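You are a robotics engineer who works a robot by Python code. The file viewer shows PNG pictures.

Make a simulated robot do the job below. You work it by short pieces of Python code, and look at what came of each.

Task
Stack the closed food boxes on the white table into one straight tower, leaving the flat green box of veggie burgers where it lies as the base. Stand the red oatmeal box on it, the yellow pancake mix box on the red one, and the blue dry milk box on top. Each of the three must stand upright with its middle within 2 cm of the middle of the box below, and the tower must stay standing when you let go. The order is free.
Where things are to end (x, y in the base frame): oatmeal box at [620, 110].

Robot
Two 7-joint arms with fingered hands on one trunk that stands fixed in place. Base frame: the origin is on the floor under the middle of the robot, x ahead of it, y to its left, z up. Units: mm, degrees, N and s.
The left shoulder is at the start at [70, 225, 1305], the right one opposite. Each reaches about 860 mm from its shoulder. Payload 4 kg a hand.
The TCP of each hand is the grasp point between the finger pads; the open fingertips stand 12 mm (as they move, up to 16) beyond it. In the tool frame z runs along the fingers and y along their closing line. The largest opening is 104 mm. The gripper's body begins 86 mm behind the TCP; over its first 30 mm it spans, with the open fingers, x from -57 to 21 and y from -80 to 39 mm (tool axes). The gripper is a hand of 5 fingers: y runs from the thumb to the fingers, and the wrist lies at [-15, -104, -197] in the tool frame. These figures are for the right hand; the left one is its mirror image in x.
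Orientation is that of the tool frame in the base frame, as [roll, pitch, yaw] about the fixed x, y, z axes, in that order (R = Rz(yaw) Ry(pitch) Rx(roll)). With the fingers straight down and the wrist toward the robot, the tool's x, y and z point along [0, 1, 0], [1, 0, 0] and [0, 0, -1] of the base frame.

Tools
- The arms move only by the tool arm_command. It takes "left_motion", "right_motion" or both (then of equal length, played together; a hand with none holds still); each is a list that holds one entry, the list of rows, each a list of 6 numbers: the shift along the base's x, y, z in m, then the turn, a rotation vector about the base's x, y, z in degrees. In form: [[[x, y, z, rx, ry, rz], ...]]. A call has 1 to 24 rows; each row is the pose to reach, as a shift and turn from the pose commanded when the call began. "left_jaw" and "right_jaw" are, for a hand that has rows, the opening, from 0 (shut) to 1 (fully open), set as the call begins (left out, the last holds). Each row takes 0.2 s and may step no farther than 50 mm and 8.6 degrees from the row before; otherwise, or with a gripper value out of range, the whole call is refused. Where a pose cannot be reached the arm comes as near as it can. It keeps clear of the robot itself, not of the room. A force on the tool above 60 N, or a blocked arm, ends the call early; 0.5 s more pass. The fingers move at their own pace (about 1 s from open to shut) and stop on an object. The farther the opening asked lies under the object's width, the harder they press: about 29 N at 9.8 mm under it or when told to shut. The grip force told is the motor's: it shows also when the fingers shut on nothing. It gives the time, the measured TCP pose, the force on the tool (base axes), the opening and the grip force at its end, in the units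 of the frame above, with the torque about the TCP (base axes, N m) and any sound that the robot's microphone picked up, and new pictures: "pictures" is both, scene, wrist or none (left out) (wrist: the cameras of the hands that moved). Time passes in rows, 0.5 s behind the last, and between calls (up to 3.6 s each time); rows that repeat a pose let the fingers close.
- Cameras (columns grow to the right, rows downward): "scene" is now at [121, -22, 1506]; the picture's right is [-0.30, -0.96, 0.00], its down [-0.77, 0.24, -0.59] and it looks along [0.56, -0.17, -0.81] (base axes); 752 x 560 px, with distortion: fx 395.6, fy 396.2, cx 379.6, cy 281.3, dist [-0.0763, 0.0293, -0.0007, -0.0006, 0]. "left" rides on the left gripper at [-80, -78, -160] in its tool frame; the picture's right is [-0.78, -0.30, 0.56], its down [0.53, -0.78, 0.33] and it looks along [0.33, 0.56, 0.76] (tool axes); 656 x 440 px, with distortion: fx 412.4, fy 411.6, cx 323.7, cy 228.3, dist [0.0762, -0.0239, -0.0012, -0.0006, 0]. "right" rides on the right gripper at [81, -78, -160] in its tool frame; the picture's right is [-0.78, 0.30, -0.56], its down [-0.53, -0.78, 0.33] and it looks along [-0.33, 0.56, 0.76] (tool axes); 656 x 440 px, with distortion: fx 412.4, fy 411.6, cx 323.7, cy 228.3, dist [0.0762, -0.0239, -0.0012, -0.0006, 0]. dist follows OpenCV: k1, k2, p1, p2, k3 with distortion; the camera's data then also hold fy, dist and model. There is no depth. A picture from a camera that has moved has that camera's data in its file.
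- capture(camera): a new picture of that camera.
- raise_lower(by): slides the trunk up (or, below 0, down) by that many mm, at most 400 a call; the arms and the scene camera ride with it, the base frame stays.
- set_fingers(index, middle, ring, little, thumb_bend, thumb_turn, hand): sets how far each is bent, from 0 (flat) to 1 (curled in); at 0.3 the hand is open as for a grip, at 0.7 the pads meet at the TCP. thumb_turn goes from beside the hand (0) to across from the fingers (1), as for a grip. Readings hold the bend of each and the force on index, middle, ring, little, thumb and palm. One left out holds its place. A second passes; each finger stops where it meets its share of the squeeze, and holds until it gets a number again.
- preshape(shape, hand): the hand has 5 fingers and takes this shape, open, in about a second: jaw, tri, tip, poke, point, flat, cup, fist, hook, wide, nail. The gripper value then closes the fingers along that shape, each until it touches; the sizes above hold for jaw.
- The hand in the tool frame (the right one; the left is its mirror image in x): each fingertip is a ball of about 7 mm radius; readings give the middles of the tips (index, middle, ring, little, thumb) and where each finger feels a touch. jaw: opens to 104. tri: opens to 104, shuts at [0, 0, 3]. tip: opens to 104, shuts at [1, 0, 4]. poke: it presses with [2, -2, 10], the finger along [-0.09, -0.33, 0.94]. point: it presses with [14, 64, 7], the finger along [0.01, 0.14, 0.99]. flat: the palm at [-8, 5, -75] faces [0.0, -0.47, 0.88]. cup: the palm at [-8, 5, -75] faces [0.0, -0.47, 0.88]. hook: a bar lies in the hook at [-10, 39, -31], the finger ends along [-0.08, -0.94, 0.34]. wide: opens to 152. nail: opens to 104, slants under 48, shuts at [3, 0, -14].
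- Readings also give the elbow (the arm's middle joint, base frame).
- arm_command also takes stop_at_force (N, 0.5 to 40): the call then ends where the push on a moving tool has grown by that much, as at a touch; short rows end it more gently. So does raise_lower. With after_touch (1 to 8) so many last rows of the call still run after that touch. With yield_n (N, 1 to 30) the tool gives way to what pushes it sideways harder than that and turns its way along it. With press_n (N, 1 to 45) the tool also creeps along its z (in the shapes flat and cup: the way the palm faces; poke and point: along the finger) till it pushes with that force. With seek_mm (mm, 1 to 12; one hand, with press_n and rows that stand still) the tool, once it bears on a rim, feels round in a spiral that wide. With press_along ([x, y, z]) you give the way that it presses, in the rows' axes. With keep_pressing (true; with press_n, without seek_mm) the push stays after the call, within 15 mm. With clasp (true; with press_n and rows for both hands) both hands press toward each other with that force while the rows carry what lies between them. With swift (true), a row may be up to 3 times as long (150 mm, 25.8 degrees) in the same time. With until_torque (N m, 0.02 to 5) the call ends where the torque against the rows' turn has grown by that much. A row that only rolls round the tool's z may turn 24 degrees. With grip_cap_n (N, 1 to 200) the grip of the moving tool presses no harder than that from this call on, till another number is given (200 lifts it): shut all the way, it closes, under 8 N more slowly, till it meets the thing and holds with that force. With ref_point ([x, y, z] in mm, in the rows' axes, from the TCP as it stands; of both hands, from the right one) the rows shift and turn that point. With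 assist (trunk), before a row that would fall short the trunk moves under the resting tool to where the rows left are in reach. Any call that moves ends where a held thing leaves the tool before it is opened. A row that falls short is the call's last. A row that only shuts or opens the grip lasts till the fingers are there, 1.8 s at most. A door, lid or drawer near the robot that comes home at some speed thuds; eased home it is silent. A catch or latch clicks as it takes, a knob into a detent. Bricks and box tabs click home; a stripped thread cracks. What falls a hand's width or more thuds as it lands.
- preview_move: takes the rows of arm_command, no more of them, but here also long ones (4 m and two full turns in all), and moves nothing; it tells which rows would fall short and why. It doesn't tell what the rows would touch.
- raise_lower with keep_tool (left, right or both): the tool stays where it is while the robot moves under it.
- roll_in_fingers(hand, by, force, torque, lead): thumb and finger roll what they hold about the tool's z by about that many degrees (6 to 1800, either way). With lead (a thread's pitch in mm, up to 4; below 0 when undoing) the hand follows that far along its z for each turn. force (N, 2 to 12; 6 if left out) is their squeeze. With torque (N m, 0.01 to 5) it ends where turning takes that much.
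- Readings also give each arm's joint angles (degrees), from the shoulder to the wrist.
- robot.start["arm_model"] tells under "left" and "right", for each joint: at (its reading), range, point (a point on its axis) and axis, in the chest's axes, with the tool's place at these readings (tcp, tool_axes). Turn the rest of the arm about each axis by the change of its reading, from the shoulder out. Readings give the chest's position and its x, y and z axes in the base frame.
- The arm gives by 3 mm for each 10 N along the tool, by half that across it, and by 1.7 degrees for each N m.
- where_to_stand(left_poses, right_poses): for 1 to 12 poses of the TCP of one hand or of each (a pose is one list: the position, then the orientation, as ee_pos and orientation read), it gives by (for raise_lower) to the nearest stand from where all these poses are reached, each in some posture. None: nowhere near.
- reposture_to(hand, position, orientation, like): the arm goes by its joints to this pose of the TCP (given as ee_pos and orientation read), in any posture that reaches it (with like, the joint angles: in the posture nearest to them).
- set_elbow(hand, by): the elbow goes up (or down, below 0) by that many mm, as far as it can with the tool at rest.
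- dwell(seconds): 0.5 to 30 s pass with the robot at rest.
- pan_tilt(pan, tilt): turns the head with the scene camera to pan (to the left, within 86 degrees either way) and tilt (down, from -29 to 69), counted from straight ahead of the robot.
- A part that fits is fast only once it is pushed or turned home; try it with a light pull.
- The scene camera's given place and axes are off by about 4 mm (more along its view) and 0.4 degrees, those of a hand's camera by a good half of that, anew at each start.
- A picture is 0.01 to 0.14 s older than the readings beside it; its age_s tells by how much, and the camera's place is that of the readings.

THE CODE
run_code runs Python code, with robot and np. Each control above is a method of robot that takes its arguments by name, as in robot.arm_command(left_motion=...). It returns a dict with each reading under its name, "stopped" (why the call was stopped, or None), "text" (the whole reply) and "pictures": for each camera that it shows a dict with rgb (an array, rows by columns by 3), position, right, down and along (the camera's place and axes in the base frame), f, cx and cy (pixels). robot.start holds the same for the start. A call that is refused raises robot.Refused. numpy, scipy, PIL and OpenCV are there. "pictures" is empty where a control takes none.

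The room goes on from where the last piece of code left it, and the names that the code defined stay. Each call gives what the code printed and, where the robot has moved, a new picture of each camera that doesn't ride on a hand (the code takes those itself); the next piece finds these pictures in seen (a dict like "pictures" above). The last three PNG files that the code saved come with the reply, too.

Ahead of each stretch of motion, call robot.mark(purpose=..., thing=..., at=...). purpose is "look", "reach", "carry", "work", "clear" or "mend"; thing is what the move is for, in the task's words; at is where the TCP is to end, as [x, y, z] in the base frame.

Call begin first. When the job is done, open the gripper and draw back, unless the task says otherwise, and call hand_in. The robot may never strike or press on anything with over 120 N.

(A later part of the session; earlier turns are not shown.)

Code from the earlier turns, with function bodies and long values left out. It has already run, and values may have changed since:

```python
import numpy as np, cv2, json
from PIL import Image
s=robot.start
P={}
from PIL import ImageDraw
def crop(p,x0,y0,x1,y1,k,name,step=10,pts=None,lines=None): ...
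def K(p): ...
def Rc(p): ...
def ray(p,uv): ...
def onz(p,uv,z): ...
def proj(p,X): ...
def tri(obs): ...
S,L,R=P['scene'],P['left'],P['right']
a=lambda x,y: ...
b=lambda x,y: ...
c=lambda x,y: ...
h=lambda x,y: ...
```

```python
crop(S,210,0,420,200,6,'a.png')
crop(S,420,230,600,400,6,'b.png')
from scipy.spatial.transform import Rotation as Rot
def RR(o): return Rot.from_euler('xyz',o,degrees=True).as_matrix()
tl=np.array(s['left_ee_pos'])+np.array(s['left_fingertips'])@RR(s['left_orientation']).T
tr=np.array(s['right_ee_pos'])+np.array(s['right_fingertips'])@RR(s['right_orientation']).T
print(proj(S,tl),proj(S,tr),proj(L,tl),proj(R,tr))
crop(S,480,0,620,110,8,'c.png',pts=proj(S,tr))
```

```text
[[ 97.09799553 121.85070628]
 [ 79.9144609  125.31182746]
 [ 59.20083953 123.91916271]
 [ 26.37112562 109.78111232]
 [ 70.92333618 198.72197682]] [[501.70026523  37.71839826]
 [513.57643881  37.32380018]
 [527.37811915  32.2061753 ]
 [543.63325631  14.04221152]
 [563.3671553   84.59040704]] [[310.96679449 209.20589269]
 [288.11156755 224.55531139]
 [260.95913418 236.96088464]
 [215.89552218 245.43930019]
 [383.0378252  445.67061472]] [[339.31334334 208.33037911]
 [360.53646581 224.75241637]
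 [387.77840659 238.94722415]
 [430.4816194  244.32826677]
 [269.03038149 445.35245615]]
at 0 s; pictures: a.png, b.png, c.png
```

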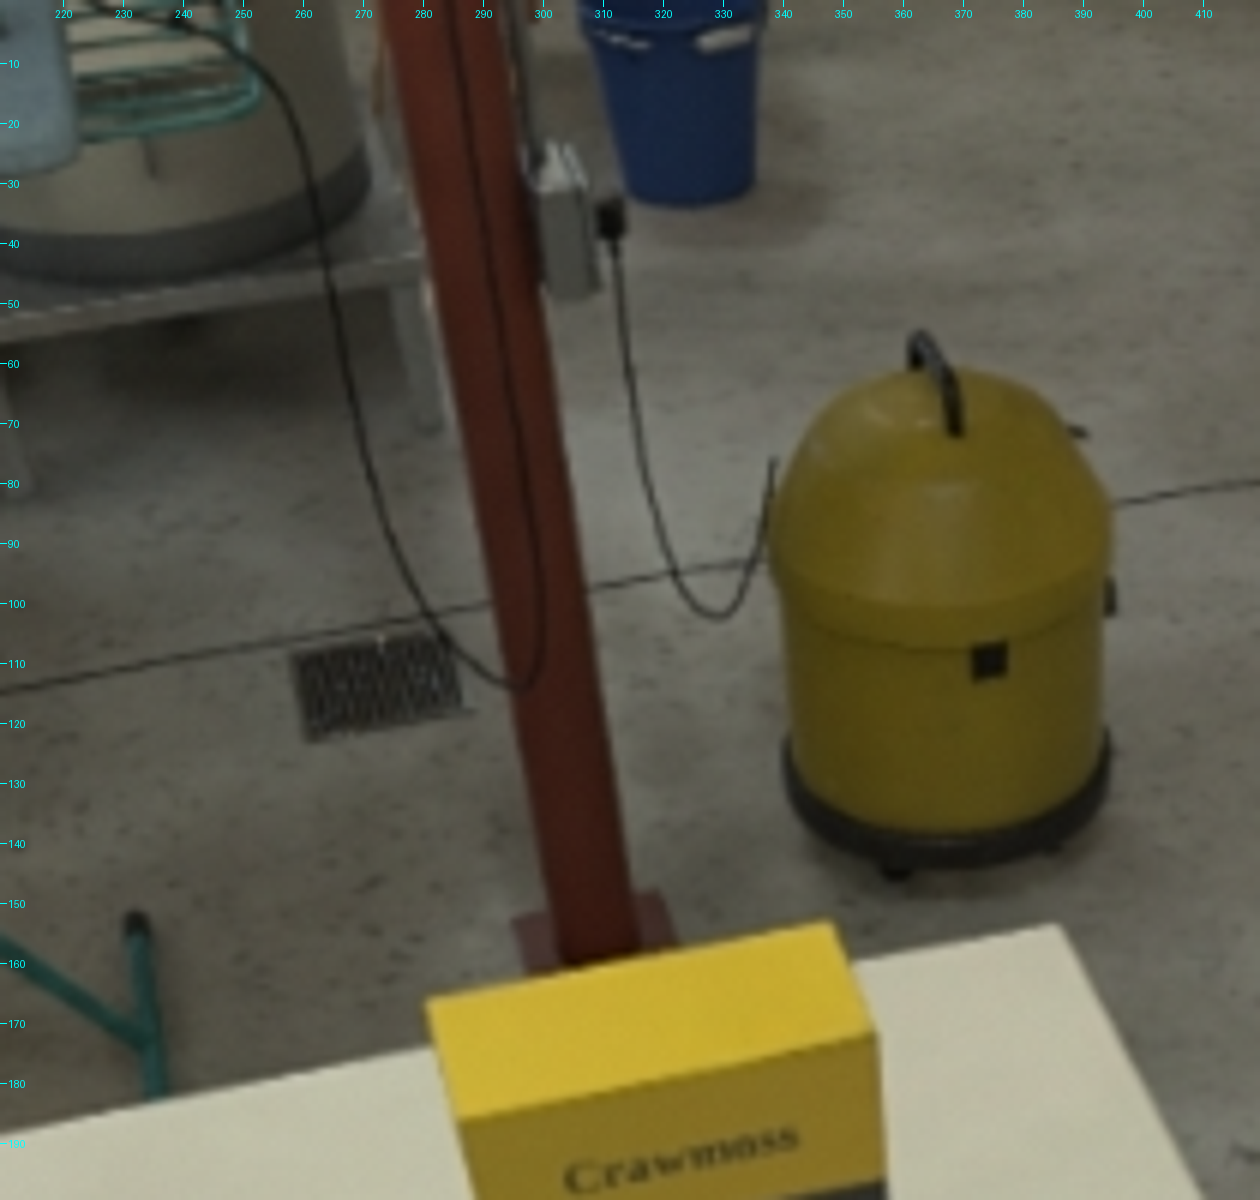

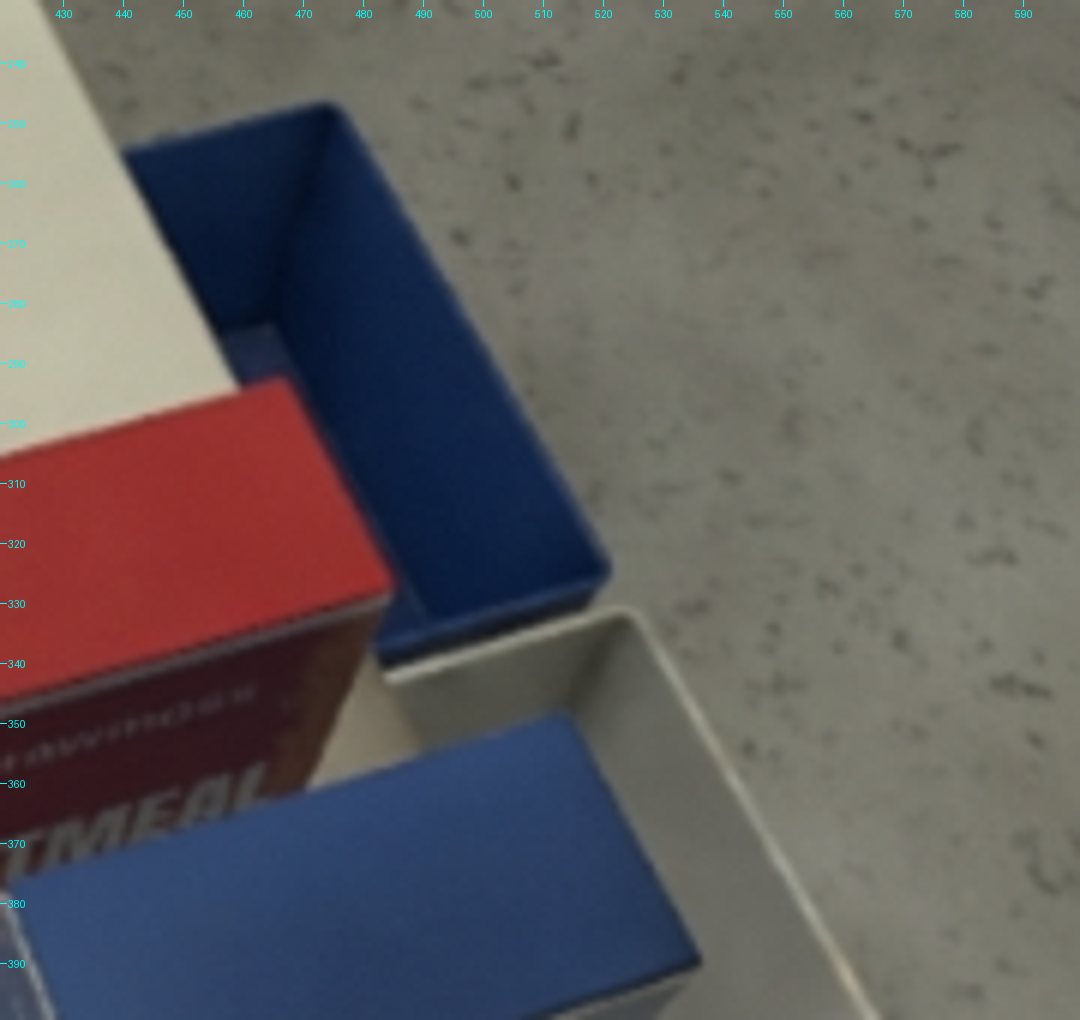

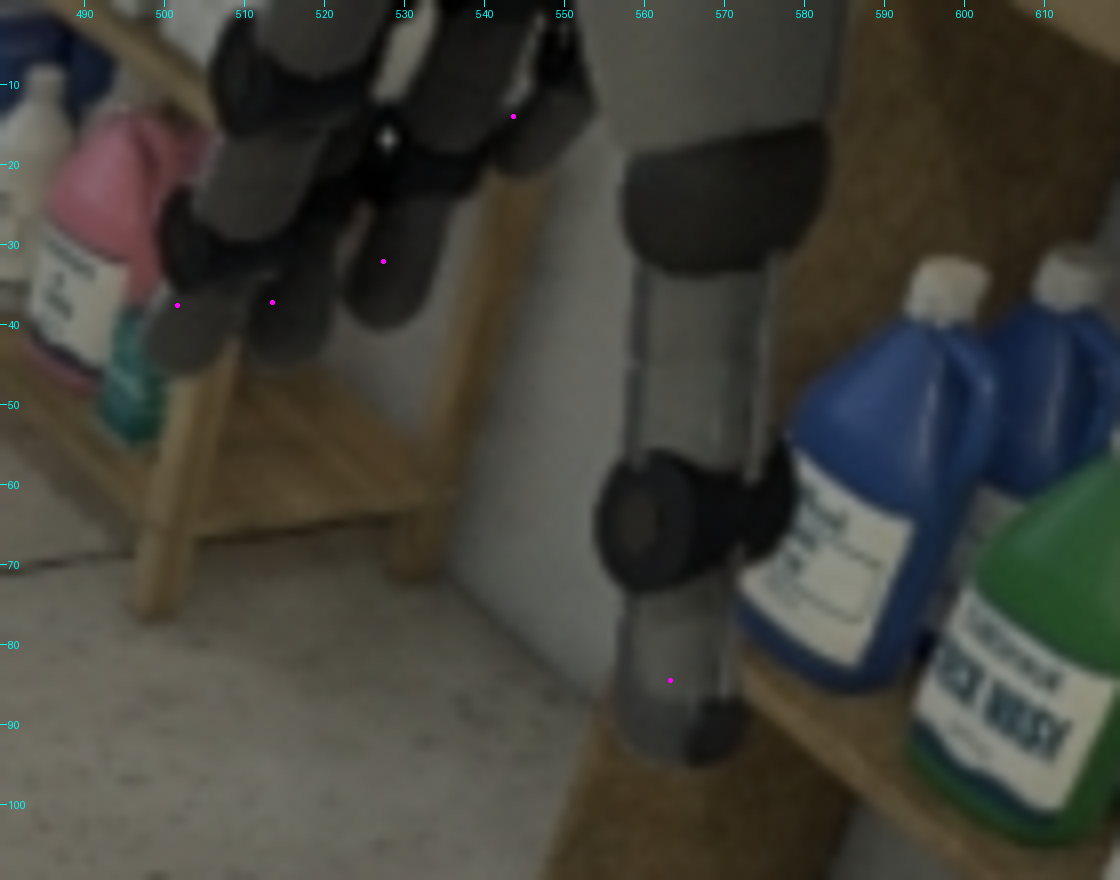

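```python
from scipy.optimize import least_squares
def cp(x0,y0,k): return lambda x,y:np.array([x0+x/k-.5,y0+y/k-.5])
s1=cp(0,120,6); l1=cp(230,0,4); r1=cp(0,0,3); s2=cp(210,0,6); s3=cp(420,230,6)
def adj(p,d):
    q=dict(p); Rm=Rc(p); Rn=Rot.from_rotvec(np.radians(d[3:6])).as_matrix()@Rm
    q['position']=np.array(p['position'])+Rm.T@d[:3]; q['right'],q['down'],q['along']=Rn; return q
def corner(B,sx,sy,top,zt):
    x,y,yaw,dd,w,hh=B; c_,s_=np.cos(np.radians(yaw)),np.sin(np.radians(yaw))
    return np.array([x+c_*sx*dd/2-s_*sy*w/2,y+s_*sx*dd/2+c_*sy*w/2,zt+hh*top])
# sx +1 far, sy +1 left
obsB=[('Y',1,1,1,'S',a(605,160)),('Y',1,1,1,'L',c(402,291)),('Y',1,1,1,'R',r1(95,4)),
('Y',-1,1,1,'S',a(640,281)),('Y',-1,1,1,'L',c(520,414)),
('Y',-1,-1,1,'S',a(1058,192)),('Y',-1,-1,1,'L',c(1044,50)),('Y',-1,-1,1,'R',r1(366,357)),
('Y',1,-1,1,'S',a(1012,80)),('Y',1,-1,1,'R',r1(454,263)),
('Y',-1,1,0,'S',a(738,695)),('Y',-1,1,0,'L',c(622,714)),
('Y',-1,-1,0,'S',a(1085,611)),('Y',-1,-1,0,'L',c(1021,482)),('Y',-1,-1,0,'R',r1(293,569)),
('G',1,1,1,'S',a(110,755)),('G',1,1,1,'L',c(73,978)),('G',1,-1,1,'S',a(667,692)),('G',1,-1,1,'L',c(577,757)),
('G',-1,1,1,'S',a(62,1064)),('G',-1,1,1,'L',c(170,1280)),('G',-1,-1,1,'S',a(668,993)),('G',-1,-1,1,'L',c(748,1085)),
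('R',1,1,1,'S',b(72,257)),('R',1,-1,1,'S',b(682,88)),('R',-1,-1,1,'S',b(812,335)),('R',-1,1,1,'S',b(170,520)),('R',-1,1,0,'S',b(150,870)),('R',1,1,0,'S',b(75,672)),
('B',1,1,1,'S',b(353,682)),('B',1,-1,1,'S',b(1010,476)),('B',-1,-1,1,'S',b(1170,771)),('B',-1,1,1,'S',b(480,1003)),('B',-1,1,0,'S',b(384,1252)),('B',1,1,0,'S',b(287,998)),
]
free=[(None,[('S',a(69,1001)),('L',c(149,1218))]),(None,[('S',a(667,932)),('L',c(720,1018))]),(None,[('S',a(137,863)),('L',c(143,1073))]),
('T',[('S',a(1238,84)),('R',r1(790,382))]),
('T',[('S',s1(881,569)),('L',l1(337,768))]),
(None,[('S',s1(800,915)),('L',l1(441,1112))]),
(12,[('S',s2(136,921)),('L',l1(422,209))]),
(0,[('S',s1(766,63)),('L',l1(2,313))]),
(None,[('S',s2(512,920)),('R',r1(773,78))]),(None,[('S',s2(659,889)),('R',r1(847,142))]),
(None,[('L',l1(746,116)),('R',r1(736,126))]),(None,[('L',l1(862,18)),('R',r1(815,192))]),
(None,[('S',s2(989,661)),('R',r1(1069,214))]),(None,[('S',s2(955,434)),('R',r1(1158,104))]),
(None,[('S',s3(333,103)),('R',r1(882,833))]),(None,[('S',s3(609,572)),('R',r1(746,1172))]),(None,[('S',s3(627,612)),('R',r1(731,1203))]),
(0,[('S',s3(460,237)),('R',r1(902,922))]),
]
known=[('S',tr[0],(503.3,40.8)),('S',tr[1],(515,40)),('S',tr[2],(527.3,35)),('S',tr[3],(544.7,16.5)),('S',tr[4],(564.5,87)),
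('S',tl[0],(104.3,123.5)),('S',tl[1],(87.5,127.5)),('S',tl[2],(68,126.5)),('S',tl[4],(79,201))]
C0={'S':S,'L':L,'R':R}
B0={'Y':[725,-85,-3,58,130,195],'G':[625,108,-10,125,190,30],'R':[400,-180,0,60,130,170],'B':[300,-190,0,60,130,160]}
def unpack(x):
    C={k:adj(C0[k],x[6*i:6*i+6]) for i,k in enumerate('SLR')}
    zt=x[18]; B={k:x[19+6*i:25+6*i] for i,k in enumerate('YGRB')}
    return C,zt,B,x[43:].reshape(-1,3)
def res(x):
    C,zt,B,F=unpack(x); r=[]
    r+=list(x[0:6]/[3,3,5,.3,.3,.3])+list(x[6:12]/[2,2,3,.2,.2,.2])+list(x[12:18]/[2,2,3,.2,.2,.2])
    for n,sx,sy,t,cam,uv in obsB: r+=list((proj(C[cam],corner(B[n],sx,sy,t,zt))[0]-uv)/(0.8 if n=='G' else 0.5))
    for (z,ob),X in zip(free,F):
        for cam,uv in ob: r+=list((proj(C[cam],X)[0]-uv)/0.5)
        if z is not None: r.append((X[2]-(zt if z=='T' else z))/2)
    for cam,X,uv in known: r+=list((proj(C[cam],X)[0]-uv)/1.5)
    return np.array(r)
x0=np.r_[np.zeros(18),850,np.concatenate([B0[k] for k in 'YGRB']),np.concatenate([tri([(C0[cam],uv) for cam,uv in ob])[0] for z,ob in free])]
o=least_squares(res,x0,loss='soft_l1',x_scale='jac')
C,zt,B,F=unpack(o.x); np.set_printoptions(precision=1,suppress=True,linewidth=160)
sd=np.sqrt(np.diag(np.linalg.inv(o.jac.T@o.jac)))
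print(np.round(o.x[:18],2).tolist(),zt,sd[18]); 
for i,k in enumerate('YGRB'): print(k,B[k],sd[19+6*i:25+6*i])
print(F); print(res(o.x))
DS,DL,DR=o.x[:6],o.x[6:12],o.x[12:18]
```

```text
[-1.29, 0.66, -4.39, -0.13, 0.26, -0.04, -0.17, 0.19, -5.4, -0.18, -0.12, 0.06, 0.88, -0.48, -0.81, 0.16, 0.23, 0.19] 857.7445505601207 4.059912065184701
Y [721.4 -84.5   0.2  58.5 129.5 190.2] [3.8 1.  0.3 0.9 0.9 1.5]
G [625.8 106.6  -8.9 122.6 187.9  31.9] [3.8 1.3 0.3 1.5 1.8 3.4]
R [ 353.7 -163.8    0.3   58.   127.9  196.4] [2.8 1.8 0.4 1.  1.6 4.5]
B [ 259.3 -188.5    0.3   59.8  130.9  187.5] [1.5 1.6 0.3 0.7 1.3 2.7]
[[ 601.4  205.1  892. ]
 [ 572.1   19.2  891.4]
 [ 650.6  182.6  891.4]
 [ 979.8 -300.5  857.4]
 [ 931.7  318.9  858.1]
 [ 699.5  307.2  915.4]
 [2400.8  255.7   12. ]
 [2947.4  947.4   -0.1]
 [2283.6 -125.4    6. ]
 [2238.6 -276.9   41.2]
 [2128.9 -124.     6.4]
 [2122.3 -278.5   12.4]
 [2137.3 -605.3  293.3]
 [2269.4 -614.1  448.7]
 [1044.1 -716.6  266.2]
 [ 658.3 -725.4  249.5]
 [ 626.8 -719.8  256. ]
 [1081.4 -902.2   -0. ]]
[-0.4  0.2 -0.9 -0.4  0.9 -0.1 -0.1  0.1 -1.8 -0.9 -0.6  0.3  0.4 -0.2 -0.3  0.8  1.2  1.   0.6  0.3  0.2 -0.4 -0.2  0.5 -1.3 -0.6 -1.8 -0.2  0.2  0.2  0.4
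  0.9  1.4  0.1 -0.5  0.5  0.2 -1.5 -0.  -0.5  1.1  0.6  0.   0.3 -0.1 -1.  -0.8  0.1  0.3  0.3 -0.3 -0.5 -0.6  0.2 -0.6  0.6 -0.   0.  -0.2 -0.4  0.  -0.2
  1.6  0.1  0.3  0.   0.1  0.6 -0.2 -1.1 -0.1  0.1 -0.4  3.8  0.2 -1.7  0.2 -0.1 -0.3  0.4  0.2 -0.5  0.1  0.3 -1.2  0.2  0.5 -0.3  0.2 -0.1 -0.1  0.1  0.5
 -0.3 -0.2  0.3 -0.1  0.1  0.1 -0.1  0.3 -0.2 -0.2 -0.1 -0.2  0.   0.4 -0.1 -0.3  0.2 -0.1  0.   0.  -0.  -0.1  0.4 -0.1 -0.3  0.   0.  -1.9  0.4  0.9 -0.
  0.4  0.3  0.  -0.4  0.3  0.2  0.  -0.3 -0.3 -0.3 -0.2  0.3 -0.2 -0.2 -0.2  0.3 -0.  -0.   0.   0.   0.   0.   0.  -0.  -0.2 -0.   0.1  0.1 -0.3 -0.   0.2
  0.2  0.3  0.  -0.2 -0.2 -0.7 -0.2  0.2  0.6 -0.  -0.  -0.4  0.  -0.2  0.9 -0.2  0.1  0.1 -0.1 -0.2 -0.1  0.7 -0.2  0.3 -0.6  0.1  0.2 -0.4]
at 0 s; pictures: none, as the robot has not moved
```

```python
poses={'red pick':[354,-164,1025,180,0,90],'red place':[625,107,1060,180,0,81],
'yel pick':[721,-84.5,1020,180,0,90],'yel place':[625,107,1250,180,0,81],
'blue pick':[259,-188,1018,180,0,90],'blue lift':[259,-188,1100,180,0,90],'blue place':[625,107,1440,180,0,81],'blue above':[625,107,1490,180,0,81]}
for k,v in poses.items():
    r=robot.where_to_stand(right_poses=[v]); print(k,r['text'])
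print(robot.where_to_stand(right_poses=list(poses.values()))['text'])
for k in ['yel pick','yel place','blue place','blue above']:
    print('left',k,robot.where_to_stand(left_poses=[poses[k]])['text'])
```

```text
red pick by: 100.0
red place by: 0.0
yel pick by: -100.0
yel place by: 0.0
blue pick by: -400.0
blue lift by: -300.0
blue place by: 100.0
blue above by: None
by: None
left yel pick by: None
left yel place by: 0.0
left blue place by: 100.0
left blue above by: 100.0
at 0 s; pictures: scene
```

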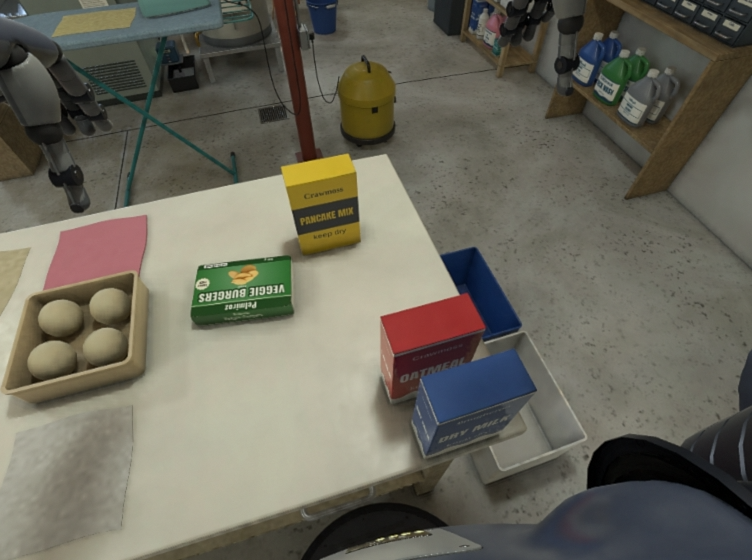

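```python
AM=s['arm_model']
def fk(hand,q):
    m=AM[hand]; Rm=np.eye(3); t=np.zeros(3); pts=[]
    for i in range(7):
        ax=np.array(m['axis'][i]);ax=ax/np.linalg.norm(ax); p=np.array(m['point'][i])
        pts.append(Rm@p+t)
        Ri=Rot.from_rotvec(ax*np.radians(q[i]-m['at'][i])).as_matrix()
        t=t+Rm@(p-Ri@p); Rm=Rm@Ri
    return Rm@np.array(m['tcp'])+t, Rm@np.array(m['tool_axes']).T, pts
def ik(hand,pos,Rt,chestz,q0,wm=1.0):
    m=AM[hand]; rg=np.array(m['range']); mid=rg.mean(1); hw=(rg[:,1]-rg[:,0])/2
    tgt=np.array(pos)-[0.9,-0.7,chestz]
    def f(q):
        p,Rm,_=fk(hand,q)
        return np.r_[(p-tgt),np.degrees(Rot.from_matrix(Rm@Rt.T).as_rotvec())*3,wm*((q-mid)/hw)**4,0.002*(q-q0)]
    o=least_squares(f,np.clip(q0,rg[:,0]+.1,rg[:,1]-.1),bounds=(rg[:,0],rg[:,1]),max_nfev=60)
    p,Rm,pts=fk(hand,o.x)
    return o.x,np.linalg.norm(f(o.x)[:6]),np.min(np.minimum(o.x-rg[:,0],rg[:,1]-o.x)),pts[3]+[0.9,-0.7,chestz]
Rdown=np.array([[0,1,0],[1,0,0],[0,0,-1.]]).T
def Rg(yaw=0,roll=0,pitch=0):
    # roll>0: wrist to the right ; pitch>0: fingers forward
    return (Rot.from_euler('z',yaw,degrees=True)*Rot.from_euler('x',roll,degrees=True)*Rot.from_euler('y',-pitch,degrees=True)).as_matrix()@Rdown
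def eul(Rm): return Rot.from_matrix(Rm).as_euler('xyz',degrees=True).tolist()
print(Rg(0,30))
qR=np.array(AM['right']['at'])
for k,v in poses.items():
    for roll in [0,15,30,45,70]:
        Rt=Rg(v[5]-90,roll)
        out=[]
        for cz in [1205,1305,1375,1440]:
            q,e,mg,el=ik('right',v[:3],Rt,cz,qR)
            out.append(f'{cz}: e{e:5.1f} m{mg:4.0f}')
        print(k,roll,' | '.join(out),robot.where_to_stand(right_poses=[list(v[:3])+eul(Rt)])['text'])
```

```text
[[ 0.   1.   0. ]
 [ 0.9  0.   0.5]
 [ 0.5  0.  -0.9]]
red pick 0 1205: e 31.9 m   0 | 1305: e 25.4 m   0 | 1375: e  0.1 m   0 | 1440: e 11.1 m   0 by: 100.0
red pick 15 1205: e 36.3 m   0 | 1305: e 26.0 m   0 | 1375: e  0.0 m   0 | 1440: e  3.8 m   0 by: 100.0
red pick 30 1205: e 31.3 m   0 | 1305: e 12.0 m   0 | 1375: e  0.0 m   5 | 1440: e  0.0 m  13 by: 100.0
red pick 45 1205: e 18.8 m   0 | 1305: e  0.0 m   3 | 1375: e  0.0 m  12 | 1440: e  0.0 m  23 by: 0.0
red pick 70 1205: e  0.0 m   3 | 1305: e  0.0 m  16 | 1375: e  0.0 m  27 | 1440: e  0.0 m  39 by: 0.0
red place 0 1205: e  0.0 m  17 | 1305: e  0.0 m  17 | 1375: e  0.0 m  16 | 1440: e  0.0 m  13 by: 0.0
red place 15 1205: e  0.0 m  27 | 1305: e  0.0 m  26 | 1375: e  0.0 m  25 | 1440: e  0.0 m  23 by: 0.0
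red place 30 1205: e  0.0 m  35 | 1305: e  0.0 m  29 | 1375: e  0.0 m  21 | 1440: e  0.0 m  14 by: 0.0
red place 45 1205: e  0.0 m  29 | 1305: e  0.0 m  15 | 1375: e  0.0 m   7 | 1440: e  0.0 m   0 by: 0.0
red place 70 1205: e  0.0 m  12 | 1305: e  0.0 m  13 | 1375: e  0.0 m  20 | 1440: e  0.0 m  28 by: 0.0
yel pick 0 1205: e  0.0 m  41 | 1305: e  0.0 m  40 | 1375: e  0.0 m  37 | 1440: e  0.0 m  33 by: -100.0
yel pick 15 1205: e  0.0 m  47 | 1305: e  0.0 m  47 | 1375: e  0.0 m  44 | 1440: e  0.0 m  39 by: -100.0
yel pick 30 1205: e  0.0 m  43 | 1305: e  0.0 m  43 | 1375: e  0.0 m  38 | 1440: e  0.0 m  25 by: -100.0
yel pick 45 1205: e  0.0 m  36 | 1305: e  0.0 m  26 | 1375: e  0.0 m  11 | 1440: e  6.7 m   0 by: -100.0
yel pick 70 1205: e  0.0 m  16 | 1305: e  4.6 m   0 | 1375: e 24.4 m   0 | 1440: e 44.0 m   0 by: -200.0
yel place 0 1205: e  0.0 m  11 | 1305: e  0.0 m  16 | 1375: e  0.0 m  17 | 1440: e  0.0 m  17 by: 0.0
yel place 15 1205: e  0.0 m  22 | 1305: e  0.0 m  26 | 1375: e  0.0 m  27 | 1440: e  0.0 m  27 by: 100.0
yel place 30 1205: e  0.0 m  32 | 1305: e  0.0 m  35 | 1375: e  0.0 m  35 | 1440: e  0.0 m  35 by: 0.0
yel place 45 1205: e  0.0 m  40 | 1305: e  0.0 m  42 | 1375: e  0.0 m  32 | 1440: e  0.0 m  23 by: 0.0
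yel place 70 1205: e  0.0 m  33 | 1305: e  0.0 m  19 | 1375: e  0.0 m  13 | 1440: e  0.0 m  11 by: 0.0
blue pick 0 1205: e 91.6 m   0 | 1305: e 86.3 m   0 | 1375: e 53.8 m   0 | 1440: e 33.3 m   0 by: -400.0
blue pick 15 1205: e 91.0 m   0 | 1305: e 73.4 m   0 | 1375: e 36.3 m   0 | 1440: e  0.0 m   0 by: -400.0
blue pick 30 1205: e 74.7 m   0 | 1305: e 45.0 m   0 | 1375: e  8.9 m   0 | 1440: e  0.0 m   9 by: 100.0
blue pick 45 1205: e 51.9 m   0 | 1305: e 15.5 m   0 | 1375: e 31.1 m   0 | 1440: e  6.7 m   0 by: 100.0
blue pick 70 1205: e 10.5 m   0 | 1305: e  0.0 m  11 | 1375: e  0.0 m  23 | 1440: e  0.0 m  36 by: 0.0
blue lift 0 1205: e 70.4 m   0 | 1305: e 93.3 m   0 | 1375: e 88.9 m   0 | 1440: e 65.5 m   0 by: -300.0
blue lift 15 1205: e 74.3 m   0 | 1305: e 91.0 m   0 | 1375: e 77.8 m   0 | 1440: e 47.1 m   0 by: -300.0
blue lift 30 1205: e 70.7 m   0 | 1305: e 71.7 m   0 | 1375: e 50.1 m   0 | 1440: e 29.4 m   0 by: -300.0
blue lift 45 1205: e 60.7 m   0 | 1305: e 46.9 m   0 | 1375: e 20.8 m   0 | 1440: e  5.0 m   0 by: -300.0
blue lift 70 1205: e 35.8 m   0 | 1305: e  3.7 m   0 | 1375: e  0.0 m   9 | 1440: e  0.0 m  20 by: 100.0
blue place 0 1205: e 40.5 m   0 | 1305: e  6.9 m   0 | 1375: e  0.0 m   9 | 1440: e  0.0 m  14 by: 100.0
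blue place 15 1205: e 19.3 m   2 | 1305: e  0.0 m  15 | 1375: e  0.0 m  21 | 1440: e  0.0 m  24 by: 100.0
blue place 30 1205: e  0.0 m  12 | 1305: e  0.0 m  27 | 1375: e  0.0 m  31 | 1440: e  0.0 m  34 by: 100.0
blue place 45 1205: e  0.0 m  27 | 1305: e  0.0 m  36 | 1375: e  0.0 m  39 | 1440: e  0.0 m  41 by: 100.0
blue place 70 1205: e  0.0 m  39 | 1305: e  0.0 m  45 | 1375: e  0.0 m  36 | 1440: e  0.0 m  26 by: 0.0
blue above 0 1205: e 59.9 m   0 | 1305: e 22.8 m   0 | 1375: e  1.2 m   0 | 1440: e  0.0 m  10 by: None
blue above 15 1205: e 39.1 m   2 | 1305: e  0.9 m   1 | 1375: e  0.0 m  17 | 1440: e  0.0 m  22 by: 100.0
blue above 30 1205: e 16.1 m   5 | 1305: e  0.0 m  22 | 1375: e  0.0 m  28 | 1440: e  0.0 m  32 by: 100.0
blue above 45 1205: e  0.0 m  19 | 1305: e  0.0 m  32 | 1375: e  0.0 m  37 | 1440: e  0.0 m  40 by: 100.0
blue above 70 1205: e  0.0 m  35 | 1305: e  0.0 m  42 | 1375: e  0.0 m  45 | 1440: e  0.0 m  34 by: 0.0
at 0 s; pictures: scene
```

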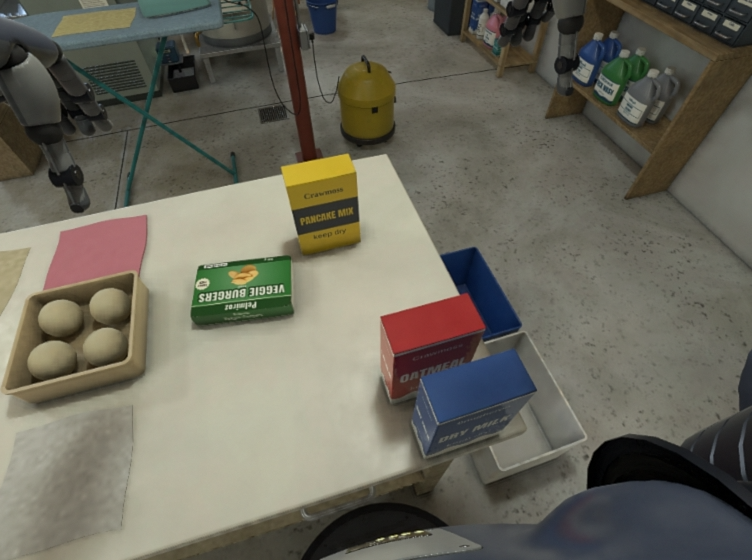

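```python
cmd={'right':(np.array(s['right_ee_pos']),RR(s['right_orientation'])),'left':(np.array(s['left_ee_pos']),RR(s['left_orientation']))}
def rows_to(hand,ps,dz=0):
    p0,R0=cmd[hand]
    return [[*((np.array(p)-[0,0,dz]-p0)/1000),*np.degrees(Rot.from_matrix(Rm@R0.T).as_rotvec())] for p,Rm in ps]
def prev(hand,ps,dz=0):
    rows=[[float(v) for v in r] for r in rows_to(hand,ps,dz)]
    try: return robot.preview_move(**{hand+'_motion':[rows]})['text']
    except robot.Refused as e: return 'REF '+str(e)
for dz in [70,100,135]:
  for ro in [25,35]:
    ps=[([400,-230,1200],Rg(0,ro)),([354,-200,1110],Rg(0,ro)),([354,-168,1030],Rg(0,ro)),([370,-168,1070],Rg(0,ro)),([450,-80,1110],Rg(0,ro)),([625,103,1100],Rg(-9,ro)),([625,103,1060],Rg(-9,ro)),([625,70,1130],Rg(-9,ro)),
    ([721,-85,1110],Rg(0,15)),([721,-85,1020],Rg(0,15)),([700,-85,1280],Rg(0,15)),([625,107,1280],Rg(-9,15)),([625,107,1250],Rg(-9,15)),([625,80,1320],Rg(-9,15)),
    ([400,-250,1200],Rg(0,35)),([259,-270,1070],Rg(0,35)),([259,-195,1022],Rg(0,35)),([270,-195,1040],Rg(0,35)),([400,-195,1150],Rg(0,35)),([520,-100,1460],Rg(0,35)),([625,100,1470],Rg(-9,35)),([625,100,1440],Rg(-9,35)),([625,60,1500],Rg(-9,35))]
    print(dz,ro,prev('right',ps,dz)); print()
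```

```text
70 25 right hand would fall short: row 2, 3, 4, 16, 17, 18, 19, 20, 21 (row 2: joint 4 at its end (1 is at the shoulder); short by 83.0 mm and 0.0 degrees; another posture of the arm reaches the last pose; with assist the robot looks for a place from which the rows are in reach)
right fingertips at the last pose, as now bent (base frame): [[683.0, 59.0, 1430.0], [682.0, 46.0, 1420.0], [680.0, 30.0, 1413.0], [674.0, 7.0, 1420.0], [567.0, 72.0, 1428.0]]

70 35 right hand would fall short: row 2, 16, 17, 18, 19, 20, 21 (row 2: joint 4 at its end (1 is at the shoulder); short by 12.0 mm and 0.0 degrees; another posture of the arm reaches the last pose; with assist the robot looks for a place from which the rows are in reach)
right fingertips at the last pose, as now bent (base frame): [[683.0, 59.0, 1430.0], [682.0, 46.0, 1420.0], [680.0, 30.0, 1413.0], [674.0, 7.0, 1420.0], [567.0, 72.0, 1428.0]]

100 25 right hand would fall short: row 2, 17, 18, 19 (row 2: joint 4 at its end (1 is at the shoulder); short by 69.0 mm and 0.0 degrees; another posture of the arm reaches the last pose; with assist the robot looks for a place from which the rows are in reach)
right fingertips at the last pose, as now bent (base frame): [[683.0, 59.0, 1400.0], [682.0, 46.0, 1390.0], [680.0, 30.0, 1383.0], [674.0, 7.0, 1390.0], [567.0, 72.0, 1398.0]]

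100 35 right hand would fall short: row 17, 18, 19 (row 17: joint 3, 5 at its end (1 is at the shoulder); short by 63.0 mm and 0.0 degrees; another posture of the arm reaches the last pose; with assist the robot looks for a place from which the rows are in reach)
right fingertips at the last pose, as now bent (base frame): [[683.0, 59.0, 1400.0], [682.0, 46.0, 1390.0], [680.0, 30.0, 1383.0], [674.0, 7.0, 1390.0], [567.0, 72.0, 1398.0]]

135 25 right hand would fall short: row 17, 18, 19 (row 17: joint 3, 5 at its end (1 is at the shoulder); short by 91.0 mm and 0.0 degrees; another posture of the arm reaches the last pose; with assist the robot looks for a place from which the rows are in reach)
right fingertips at the last pose, as now bent (base frame): [[683.0, 59.0, 1365.0], [682.0, 46.0, 1355.0], [680.0, 30.0, 1348.0], [674.0, 7.0, 1355.0], [567.0, 72.0, 1363.0]]

135 35 right hand would fall short: row 17, 18, 19 (row 17: joint 3, 5 at its end (1 is at the shoulder); short by 91.0 mm and 0.0 degrees; another posture of the arm reaches the last pose; with assist the robot looks for a place from which the rows are in reach)
right fingertips at the last pose, as now bent (base frame): [[683.0, 59.0, 1365.0], [682.0, 46.0, 1355.0], [680.0, 30.0, 1348.0], [674.0, 7.0, 1355.0], [567.0, 72.0, 1363.0]]
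at 0 s; pictures: scene
```

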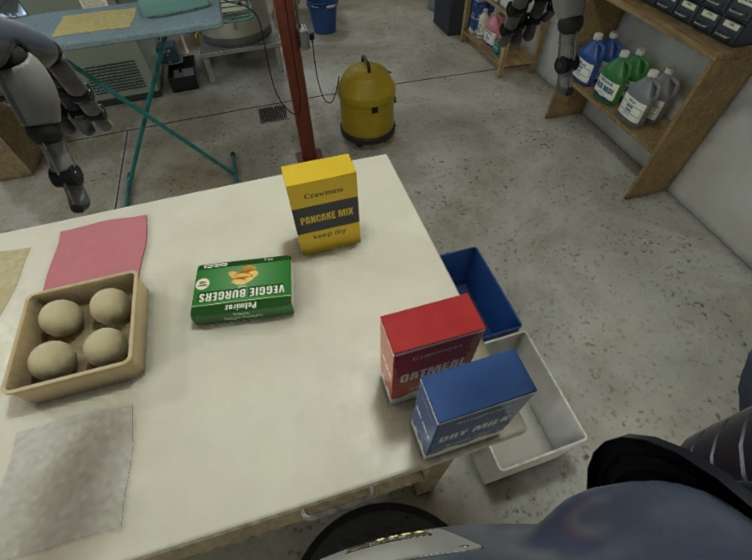

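```python
rng=np.random.default_rng(0)
def sols(hand,pos,Rt,cz,n=30):
    rg=np.array(AM[hand]['range']); out=[]
    for i in range(n):
        q0=rg[:,0]+rng.random(7)*(rg[:,1]-rg[:,0])
        q,e,mg,el=ik(hand,pos,Rt,cz,q0)
        if e<1 and not any(np.abs(q-o[0]).max()<15 for o in out): out.append((q,mg,el))
    return out
for cz in [1440,1375,1305]:
  for ro in [35,50,70,90]:
    for q,mg,el in sols('right',[259,-200,1020],Rg(0,ro),cz,14): print(cz,ro,q,round(mg),el)
print()
for nm,p,Rt in [('red',[354,-168,1030],Rg(0,35)),('redplace',[625,103,1060],Rg(-9,35)),('yel',[721,-85,1020],Rg(0,15)),('blueplace',[625,100,1440],Rg(-9,45))]:
    for q,mg,el in sols('right',p,Rt,1440,14): print(nm,q,round(mg),el)
```

```text
1440 35 [ 19.   82.1 -91.7 132.  130.1  29.9 -33.3] 12 [  91.4 -549.8 1378.3]
1440 35 [ -40.    -7.    26.5  132.  -123.6   70.9  161. ] 11 [-127.  -194.1 1176.9]
1440 35 [-44.9   4.4  19.9 132.   58.1 -59.9 -11.2] 12 [-147.9 -257.7 1194.1]
1440 35 [-22.2  79.5 -47.4 132.  -42.9 -24.6 135.7] 12 [  55.1 -547.5 1366.1]
1440 35 [158.9 100.3 131.4 132.  136.8  24.8 -43.7] 11 [  56.5 -547.7 1366.6]
1440 50 [157.3 101.2 131.9 122.4  80.1  19.2  20.1] 13 [  52.6 -546.5 1362.4]
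1440 50 [-42.1   4.8  24.3 122.4  77.8 -64.1 -17.4] 22 [-135.7 -261.5 1184.3]
1440 50 [ 10.1  81.4 -84.2 122.4  85.2  25.6  18. ] 22 [  84.7 -548.9 1372.3]
1440 50 [ -39.1   -1.3   28.4  122.4 -105.    71.1  160.8] 11 [-123.7 -227.8 1172.6]
1440 50 [ -45.3   69.5  -19.6  122.4 -123.1   -8.3 -141.9] 21 [  -2.6 -532.4 1341. ]
1440 50 [-47.7  66.6 -15.4 122.4  38.    5.9  55.6] 18 [ -16.7 -526.5 1334.5]
1440 70 [   4.1   75.   -79.7  107.5 -132.   -40.4 -116.2] 32 [  81.7 -539.3 1336.1]
1440 70 [-43.4  54.4 -13.3 107.6 -12.6  30.8 112.4] 23 [ -49.8 -491.3 1284.5]
1440 70 [ 161.3  107.9  127.7  107.6 -144.1  -35.5 -107.3] 9 [  44.9 -534.7 1325.6]
1440 70 [  3.2  74.9 -78.7 107.5  47.7  40.3  64. ] 36 [  80.5 -539.2 1335.8]
1440 70 [158.1 108.8 131.9 107.6  33.3  34.6  74.8] 12 [  38.1 -533.3 1323.4]
1440 90 [  1.   64.7 -76.7  91.6  35.6  60.1  85.5] 52 [  78.1 -515.8 1281.7]
1440 90 [-31.    4.3  26.3  91.6 111.6 -82.5 -24.4] 27 [ -83.3 -259.2 1149.4]
1440 90 [  18.4   64.9 -100.1   91.6 -134.1  -65.2 -101.2] 30 [ 117.1 -516.2 1289.4]
1440 90 [161.7 119.9 130.8  91.6  20.   55.1  96.5] 8 [  27.6 -504.3 1267.5]
1375 35 [ -7.5  91.8 -60.4 143.2 139.3  29.3 -39.2] 1 [  79.6 -556.  1367.1]
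1375 35 [156.3  87.7 135.5 143.2 138.5  29.8 -38. ] 1 [  83.5 -556.  1368.7]
1375 35 [-59.9  48.3  11.7 143.2  41.8 -30.   38.5] 1 [-106.9 -474.7 1249.6]
1375 35 [ 12.8  91.6 -80.4 143.2 -39.8 -28.9 139.7] 1 [  76.2 -556.1 1365.7]
1375 35 [-44.6   5.1  24.5 143.2  57.8 -68.4  -1.8] 1 [-146.6 -263.3 1128.7]
1375 35 [ -37.3   -8.7   31.4  143.2 -124.    82.3  169. ] 1 [-114.3 -185.9 1103.9]
1375 50 [-43.1   5.1  28.8 133.9  77.  -69.4  -6.7] 10 [-140.7 -264.9 1123.9]
1375 50 [ -5.5  91.4 -65.6 133.9  92.   24.1  14.1] 10 [  77.9 -556.  1364.4]
1375 50 [-66.   62.8   9.6 133.6 -76.2   5.6 172. ] 0 [ -56.4 -520.7 1296.9]
1375 50 [   1.7   91.4  -72.6  133.9  -88.1  -23.9 -165.9] 6 [  77. -556. 1364.]
1375 50 [ -38.    -3.4   33.8  133.9 -106.    79.6  170.6] 1 [-119.2 -217.2 1104.6]
1375 50 [-50.3  19.8  22.2 133.9  81.2 -52.5  -3. ] 10 [-154.3 -344.8 1164.2]
1375 70 [-40.9   6.7  28.8 120.2  98.1 -71.5 -12. ] 24 [-130.1 -273.9 1116.8]
1375 70 [   6.1   85.   -80.1  120.2 -127.2  -38.1 -119.1] 24 [  79.3 -552.7 1327.3]
1375 70 [ -7.8  84.6 -65.4 120.2  51.   37.   62.3] 24 [  72.2 -552.5 1325.3]
1375 70 [-41.8   8.2  27.8 120.2 -80.9  69.7 167.7] 4 [-132.8 -282.2 1120.7]
1375 70 [ 156.6   96.4  131.4  120.2 -131.8  -35.5 -115.5] 13 [  62.2 -551.9 1322.1]
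1375 70 [-52.5  35.4  12.9 120.2 123.  -41.  -25.5] 14 [-128.6 -420.6 1197.4]
1375 90 [ 161.2  107.9  127.9  106.2 -148.6  -52.3  -91.3] 9 [  44.8 -534.8 1260.9]
1375 90 [  22.7   75.  -101.7  106.2 -133.4  -60.2 -103. ] 31 [ 107.2 -539.3 1277.1]
1375 90 [-35.2   2.9  29.4 106.2 111.2 -81.2 -13.7] 26 [-104.6 -252.1 1096. ]
1375 90 [  6.   75.1 -82.  106.2  41.5  57.1  80.9] 38 [  84.2 -539.5 1272. ]
1305 70 [153.5  81.1 132.7 132.2  61.5  41.3  56.8] 12 [  99.1 -554.  1331.6]
1305 70 [   3.7   96.6  -74.9  132.2 -123.4  -37.1 -119.3] 12 [  74.7 -555.7 1323.9]
1305 70 [ 16.6  96.3 -86.9 132.2  54.9  35.9  62.2] 12 [  67.  -555.8 1321.3]
1305 70 [ -12.3   97.4  -60.   132.2 -121.   -39.  -121.2] 12 [  85.8 -555.1 1327.6]
1305 90 [-39.6   5.3  31.1 119.8 113.8 -76.6  -3.5] 24 [-124.9 -266.7 1041.7]
1305 90 [  0.5  85.8 -74.2 119.8  44.1  53.8  79.9] 24 [  76.5 -553.4 1261.9]
1305 90 [-13.9  85.3 -59.1 119.8  42.8  52.9  81.1] 24 [  70.1 -553.2 1260. ]
1305 90 [  -0.5   85.8  -73.2  119.8 -135.9  -53.7 -100. ] 24 [  76.1 -553.4 1261.8]
1305 90 [-57.2  54.2   4.9 119.8  -7.3  41.7 126.2] 9 [ -79.5 -494.4 1184.6]
1305 90 [155.9  95.3 131.8 119.9  41.6  52.1  82.1] 14 [  64.3 -552.9 1258.2]

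red [ 11.5  70.9 -63.6 127.3  -3.2 -26.7 105.5] 17 [ 104.3 -531.6 1319.5]
red [-11.7  63.1 -35.4 127.3  15.7 -28.1  78.3] 17 [  54.4 -514.6 1280.3]
red [-20.3  55.1 -22.8 127.3  27.3 -31.7  60.2] 17 [  20.2 -491.7 1250.5]
red [  59.8   70.6 -118.4  127.3  154.5   30.9  -41.1] 10 [ 175.  -531.1 1368.5]
red [ -25.    46.   -13.7  127.3 -144.4   37.  -135.1] 17 [ -10.1 -459.7 1221. ]
redplace [ 52.3  10.  -74.4  74.   19.5 -47.   95.1] 33 [ 333.9 -263.8 1243.6]
redplace [  67.5   10.9  -98.2   74.  -155.5   41.   -63.7] 9 [ 372.5 -268.8 1312. ]
redplace [ 32.6  -3.  -39.5  74.    7.7 -53.1  63.2] 20 [ 261.  -195.8 1171.3]
yel [ 48.2 -23.   38.5  49.3 161.2  52.1 165.7] 0 [ 311.4 -108.2 1246.2]
yel [ 85.4 -23.  141.5  49.3 107.8  24.6 124.4] 0 [ 377.2 -108.2 1400. ]
yel [ 59.9  15.6 -72.7  49.3  49.2 -39.4  44.8] 39 [ 353.1 -296.2 1283.3]
yel [ 53.7  12.8 -56.1  49.3  39.9 -44.4  37.3] 36 [ 339.7 -282.4 1256.4]
yel [  71.3   16.2 -101.1   49.3 -115.3   29.6 -123.9] 39 [ 374.9 -299.1 1333.3]
yel [ 44.6   1.6 -22.   49.3  19.3 -52.   19.5] 25 [ 315.8 -227.6 1218.2]
blueplace [ 108.8   19.1  -92.8   88.4 -110.4   50.7  -72.8] 42 [ 372.5 -314.6 1541.8]
blueplace [109.2  19.1 -93.3  88.4  69.8 -50.3 107.4] 42 [ 371.9 -314.5 1543.7]
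blueplace [ 132.7   10.8 -126.3   88.4   89.2  -25.1  114.9] 21 [ 319.4 -271.4 1653.1]
blueplace [ 83.6  12.6 -57.8  88.4  50.2 -73.8  92.2] 36 [ 395.7 -281.1 1414.5]
blueplace [ 72.6   3.1 -40.4  88.4  37.3 -84.5  81. ] 26 [ 390.4 -230.7 1355.9]
blueplace [ 96.2  17.9 -75.6  88.4  60.7 -62.3 100.8] 41 [ 388.4 -308.4 1479.6]
at 0 s; pictures: none, as the robot has not moved
```

```python
def short(t): return t.split('\n')[0][:210]
for dz in [100,135]:
 for ro in [15,20,25]:
  ps=[([440,-230,1180],Rg(0,ro)),([360,-190,1100],Rg(0,ro)),([354,-168,1070],Rg(0,ro)),([354,-168,1030],Rg(0,ro)),([365,-168,1060],Rg(0,ro)),([450,-80,1100],Rg(0,ro)),([625,103,1100],Rg(-9,ro)),([625,103,1060],Rg(-9,ro)),([625,85,1130],Rg(-9,ro)),
    ([721,-85,1110],Rg(0,10)),([721,-85,1020],Rg(0,10)),([700,-85,1280],Rg(0,10)),([625,107,1280],Rg(-9,10)),([625,107,1250],Rg(-9,10)),([625,80,1320],Rg(-9,10))]
  print(dz,'red roll',ro,short(prev('right',ps,dz)))
 for rb in [45,50,55,60,70]:
  ps2=[([625,107,1250],Rg(-9,10)),([625,80,1320],Rg(-9,10)),([540,-150,1300],Rg(0,30)),([400,-280,1150],Rg(0,rb)),([259,-290,1070],Rg(0,rb)),([259,-210,1022],Rg(0,rb)),([270,-210,1040],Rg(0,rb)),([400,-210,1150],Rg(0,rb)),([520,-100,1460],Rg(0,rb)),([625,85,1470],Rg(-9,rb)),([625,85,1440],Rg(-9,rb)),([615,10,1490],Rg(-9,rb))]
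  print(dz,'blue roll',rb,short(prev('right',ps2,dz)))
print(robot.preview_move(right_motion=[[[0,0,0.01,0,0,0]]]).keys())
for p,Rt in [([400,380,1300],Rg(0,0)),([400,400,1200],Rg(-30,0,20)),([400,400,1150],Rg(-40,0,30)),([420,400,1100],Rg(-40,0,30))]:
    print(p,short(prev('left',[(p,Rt)])))
```

```text
100 red roll 15 right hand would fall short: row 2, 3, 4 (row 2: joint 4 at its end (1 is at the shoulder); short by 41.0 mm and 0.0 degrees; another posture of the arm reaches the last pose; with assist the robot looks for a 
100 red roll 20 right hand would fall short: row 2 (row 2: joint 4 at its end (1 is at the shoulder); short by 21.0 mm and 0.0 degrees; another posture of the arm reaches the last pose; with assist the robot looks for a place 
100 red roll 25 every row is in reach
100 blue roll 45 right hand would fall short: row 5, 6, 10, 11, 12 (row 5: joint 2, 3, 7 at its end (1 is at the shoulder); short by 61.0 mm and 0.0 degrees; another posture of the arm reaches the last pose; with assist the rob
100 blue roll 50 right hand would fall short: row 5, 6, 7, 8, 9, 10, 11, 12 (row 5: joint 3, 7 at its end (1 is at the shoulder); short by 102.0 mm and 1.0 degrees; another posture of the arm reaches the last pose; with assist 
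100 blue roll 55 right hand would fall short: row 4, 5, 6, 7, 8 (row 4: joint 3, 7 at its end (1 is at the shoulder); short by 13.0 mm and 2.0 degrees; another posture of the arm reaches the last pose; with assist the robot loo
100 blue roll 60 right hand would fall short: row 4, 5, 6, 7, 8, 9 (row 4: joint 3, 7 at its end (1 is at the shoulder); short by 37.0 mm and 5.0 degrees; another posture of the arm reaches the last pose; with assist the robot 
100 blue roll 70 right hand would fall short: row 4, 5, 6, 7, 8 (row 4: joint 7 at its end (1 is at the shoulder); short by 82.0 mm and 14.0 degrees; another posture of the arm reaches the last pose; with assist the robot looks
135 red roll 15 right hand would fall short: row 3, 4, 5, 6 (row 3: joint 5 at its end (1 is at the shoulder); short by 5.0 mm and 0.0 degrees; another posture of the arm reaches the last pose; with assist the robot looks for 
135 red roll 20 every row is in reach
135 red roll 25 every row is in reach
135 blue roll 45 right hand would fall short: row 5, 6, 8, 9, 10 (row 5: joint 3, 7 at its end (1 is at the shoulder); short by 122.0 mm and 1.0 degrees; another posture of the arm reaches the last pose; with assist the robot l
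135 blue roll 50 right hand would fall short: row 4, 5, 6, 7, 8, 9 (row 4: joint 7 at its end (1 is at the shoulder); short by 35.0 mm and 3.0 degrees; another posture of the arm reaches the last pose; with assist the robot loo
135 blue roll 55 right hand would fall short: row 4, 5, 6, 7, 8, 9 (row 4: joint 7 at its end (1 is at the shoulder); short by 53.0 mm and 5.0 degrees; another posture of the arm reaches the last pose; with assist the robot loo
135 blue roll 60 right hand would fall short: row 5, 6, 7, 8 (row 5: joint 7 at its end (1 is at the shoulder); short by 138.0 mm and 0.0 degrees; another posture of the arm reaches the last pose; with assist the robot looks fo
135 blue roll 70 right hand would fall short: row 5, 6, 7, 8 (row 5: joint 7 at its end (1 is at the shoulder); short by 150.0 mm and 1.0 degrees; another posture of the arm reaches the last pose; with assist the robot looks fo
dict_keys(['stopped', 'text', 'every row is in reach', 'right fingertips at the last pose, as now bent (base frame)', 'pictures'])
[400, 380, 1300] every row is in reach
[400, 400, 1200] every row is in reach
[400, 400, 1150] every row is in reach
[420, 400, 1100] every row is in reach
at 0 s; pictures: scene
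```

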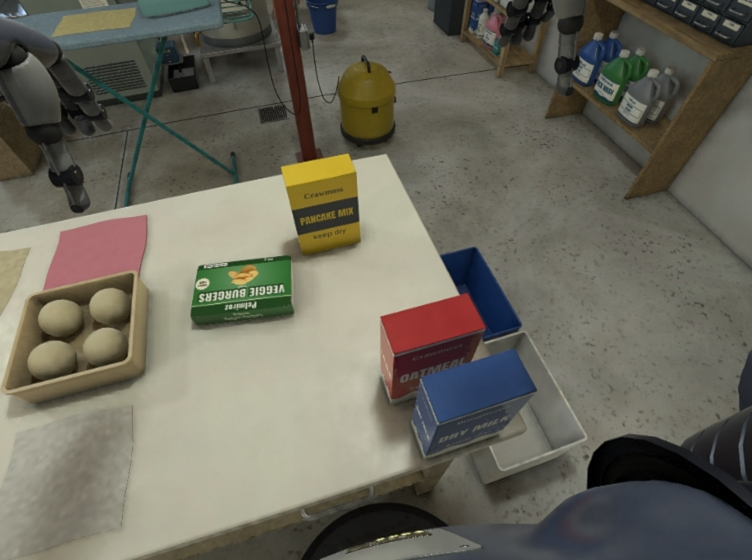

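```python
cz=1440
qp,e,mg,el=ik('right',[400,-215,1150],Rg(0,22),cz,np.array([20,70,-60,125,0,-40,100.]))
print(qp,e,mg,el)
handpts=np.array([[6,59,3],[-43,57,-19],[0,-60,2],[81,-78,-160],[-15,-104,-197],[-57,39,-86]])
for t in np.linspace(0,1,11):
    q=qR+(qp-qR)*t; p,Rm,pts=fk('right',q); p=p+[0.9,-0.7,cz]
    H=p+handpts@Rm.T
    print(round(t,1),p,'z axis',np.round(Rm[:,2],2).tolist(),'min',H.min(0),'max',H.max(0))
q=qp
for nm,p,Rt in [('r1',[354,-180,1085],Rg(0,22)),('r',[354,-168,1032],Rg(0,22)),('rl',[370,-160,1080],Rg(0,22)),('rp',[625,103,1065],Rg(-9,22)),('y',[721,-85,1020],Rg(0,10)),('yu',[700,-85,1280],Rg(0,10)),('yp',[625,107,1250],Rg(-9,10)),
  ('b0',[400,-240,1150],Rg(0,32)),('b1',[300,-280,1070],Rg(0,32)),('b2',[259,-270,1040],Rg(0,32)),('b',[259,-200,1025],Rg(0,32)),('bl',[280,-200,1050],Rg(0,32)),('b3',[400,-180,1150],Rg(0,32)),('bp',[625,100,1445],Rg(-9,32))]:
    q,e,mg,el=ik('right',p,Rt,cz,q); print(nm,q,round(e,1),round(mg),el)
```

```text
[ 28.2  80.6 -52.7 138.8  37.9 -46.5  77.7] 0.009234036881900403 5.192497506641217 [ 114.4 -548.6 1384.3]
0.0 [ 494.2 -310.6 1448.1] z axis [0.0, -0.0, -1.0] min [ 390.2 -367.6 1445.1] max [ 553.2 -229.6 1645.1]
0.1 [ 481.5 -227.3 1422.9] z axis [-0.11, 0.45, -0.89] min [ 398.5 -323.6 1412.6] max [ 540.1 -222.7 1611.7]
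0.2 [ 457.9 -158.2 1426.2] z axis [-0.22, 0.81, -0.54] min [ 402.4 -321.5 1380.5] max [ 512.4 -153.4 1605.1]
0.3 [ 443.3 -115.1 1450. ] z axis [-0.18, 0.98, -0.05] min [ 401.7 -319.3 1379.8] max [ 485.  -106.5 1570. ]
0.4 [ 450.2 -101.1 1474.5] z axis [0.08, 0.93, 0.37] min [ 396.8 -317.  1396.6] max [ 498.7  -79.  1529.8]
0.5 [ 476.4 -110.6 1477.8] z axis [0.48, 0.71, 0.51] min [ 378.7 -314.7 1415.8] max [ 488.6  -71.2 1522.6]
0.6 [ 507.2 -133.4 1447.4] z axis [0.84, 0.44, 0.31] min [ 375.2 -312.3 1343.4] max [ 531.7  -80.1 1467. ]
0.7 [ 523.8 -159.4 1385.1] z axis [0.96, 0.25, -0.14] min [ 359.3 -309.9 1308.7] max [ 537.8 -102.  1462.8]
0.8 [ 513.1 -182.3 1303.9] z axis [0.77, 0.19, -0.61] min [ 321.5 -307.5 1267.3] max [ 539.  -133.3 1409.5]
0.9 [ 470.7 -200.3 1220.7] z axis [0.39, 0.25, -0.89] min [ 308.1 -305.1 1191.3] max [ 528.7 -169.9 1346.9]
1.0 [ 400. -215. 1150.] z axis [-0.0, 0.37, -0.93] min [ 296.  -302.7 1148.1] max [ 459.  -199.8 1328.7]
r1 [  8.5  71.4 -49.9 140.3  14.6 -49.9  85.1] 0.0 4 [ 101.1 -533.7 1323.9]
r [  2.1  63.1 -49.3 132.8   7.5 -47.5  82.3] 0.0 11 [  89.7 -513.1 1278. ]
rl [  8.2  63.3 -46.6 137.8  16.9 -55.   78.9] 0.0 6 [ 107.3 -513.9 1282.4]
rp [ 53.7   3.9 -71.   70.8  19.4 -61.3  84.7] 0.0 27 [ 341.  -229.2 1249.7]
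y [ 55.8  12.1 -60.8  49.1  36.7 -46.6  41.1] 0.0 35 [ 346.2 -277.5 1264.9]
yu [ 76.7  22.1 -61.2  74.5  50.6 -76.3  48.5] 0.0 39 [ 376.9 -333.8 1377.9]
yp [ 90.3   1.5 -90.1  73.9  54.2 -76.8  89. ] 0.0 25 [ 401.2 -214.5 1441.7]
b0 [ 44.7  89.8 -74.9 133.2  45.  -23.6  76. ] 0.0 11 [  88.8 -555.6 1429.3]
b1 [  56.5   98.1 -113.8  131.6  -37.2  -10.7  140.7] 0.0 12 [  42.6 -554.9 1448.9]
b2 [  29.8   94.5 -100.1  131.1  -64.5  -21.6  163. ] 0.0 9 [  64.4 -556.2 1443.9]
b [-15.4  80.7 -54.3 134.6 -37.1 -29.  129.5] 0.0 9 [  63.6 -548.7 1370.4]
bl [-15.5  83.  -48.2 137.6 -25.7 -28.4 122.6] 0.0 6 [  68.8 -551.3 1383.4]
b3 [ 17.   76.3 -43.6 137.5  37.3 -40.3  80. ] 0.0 7 [ 111.4 -542.9 1356.6]
bp [ 99.1  11.  -73.1  80.3  63.2 -75.1  90.2] 0.0 34 [ 393.3 -269.7 1497.9]
at 0 s; pictures: none, as the robot has not moved
```

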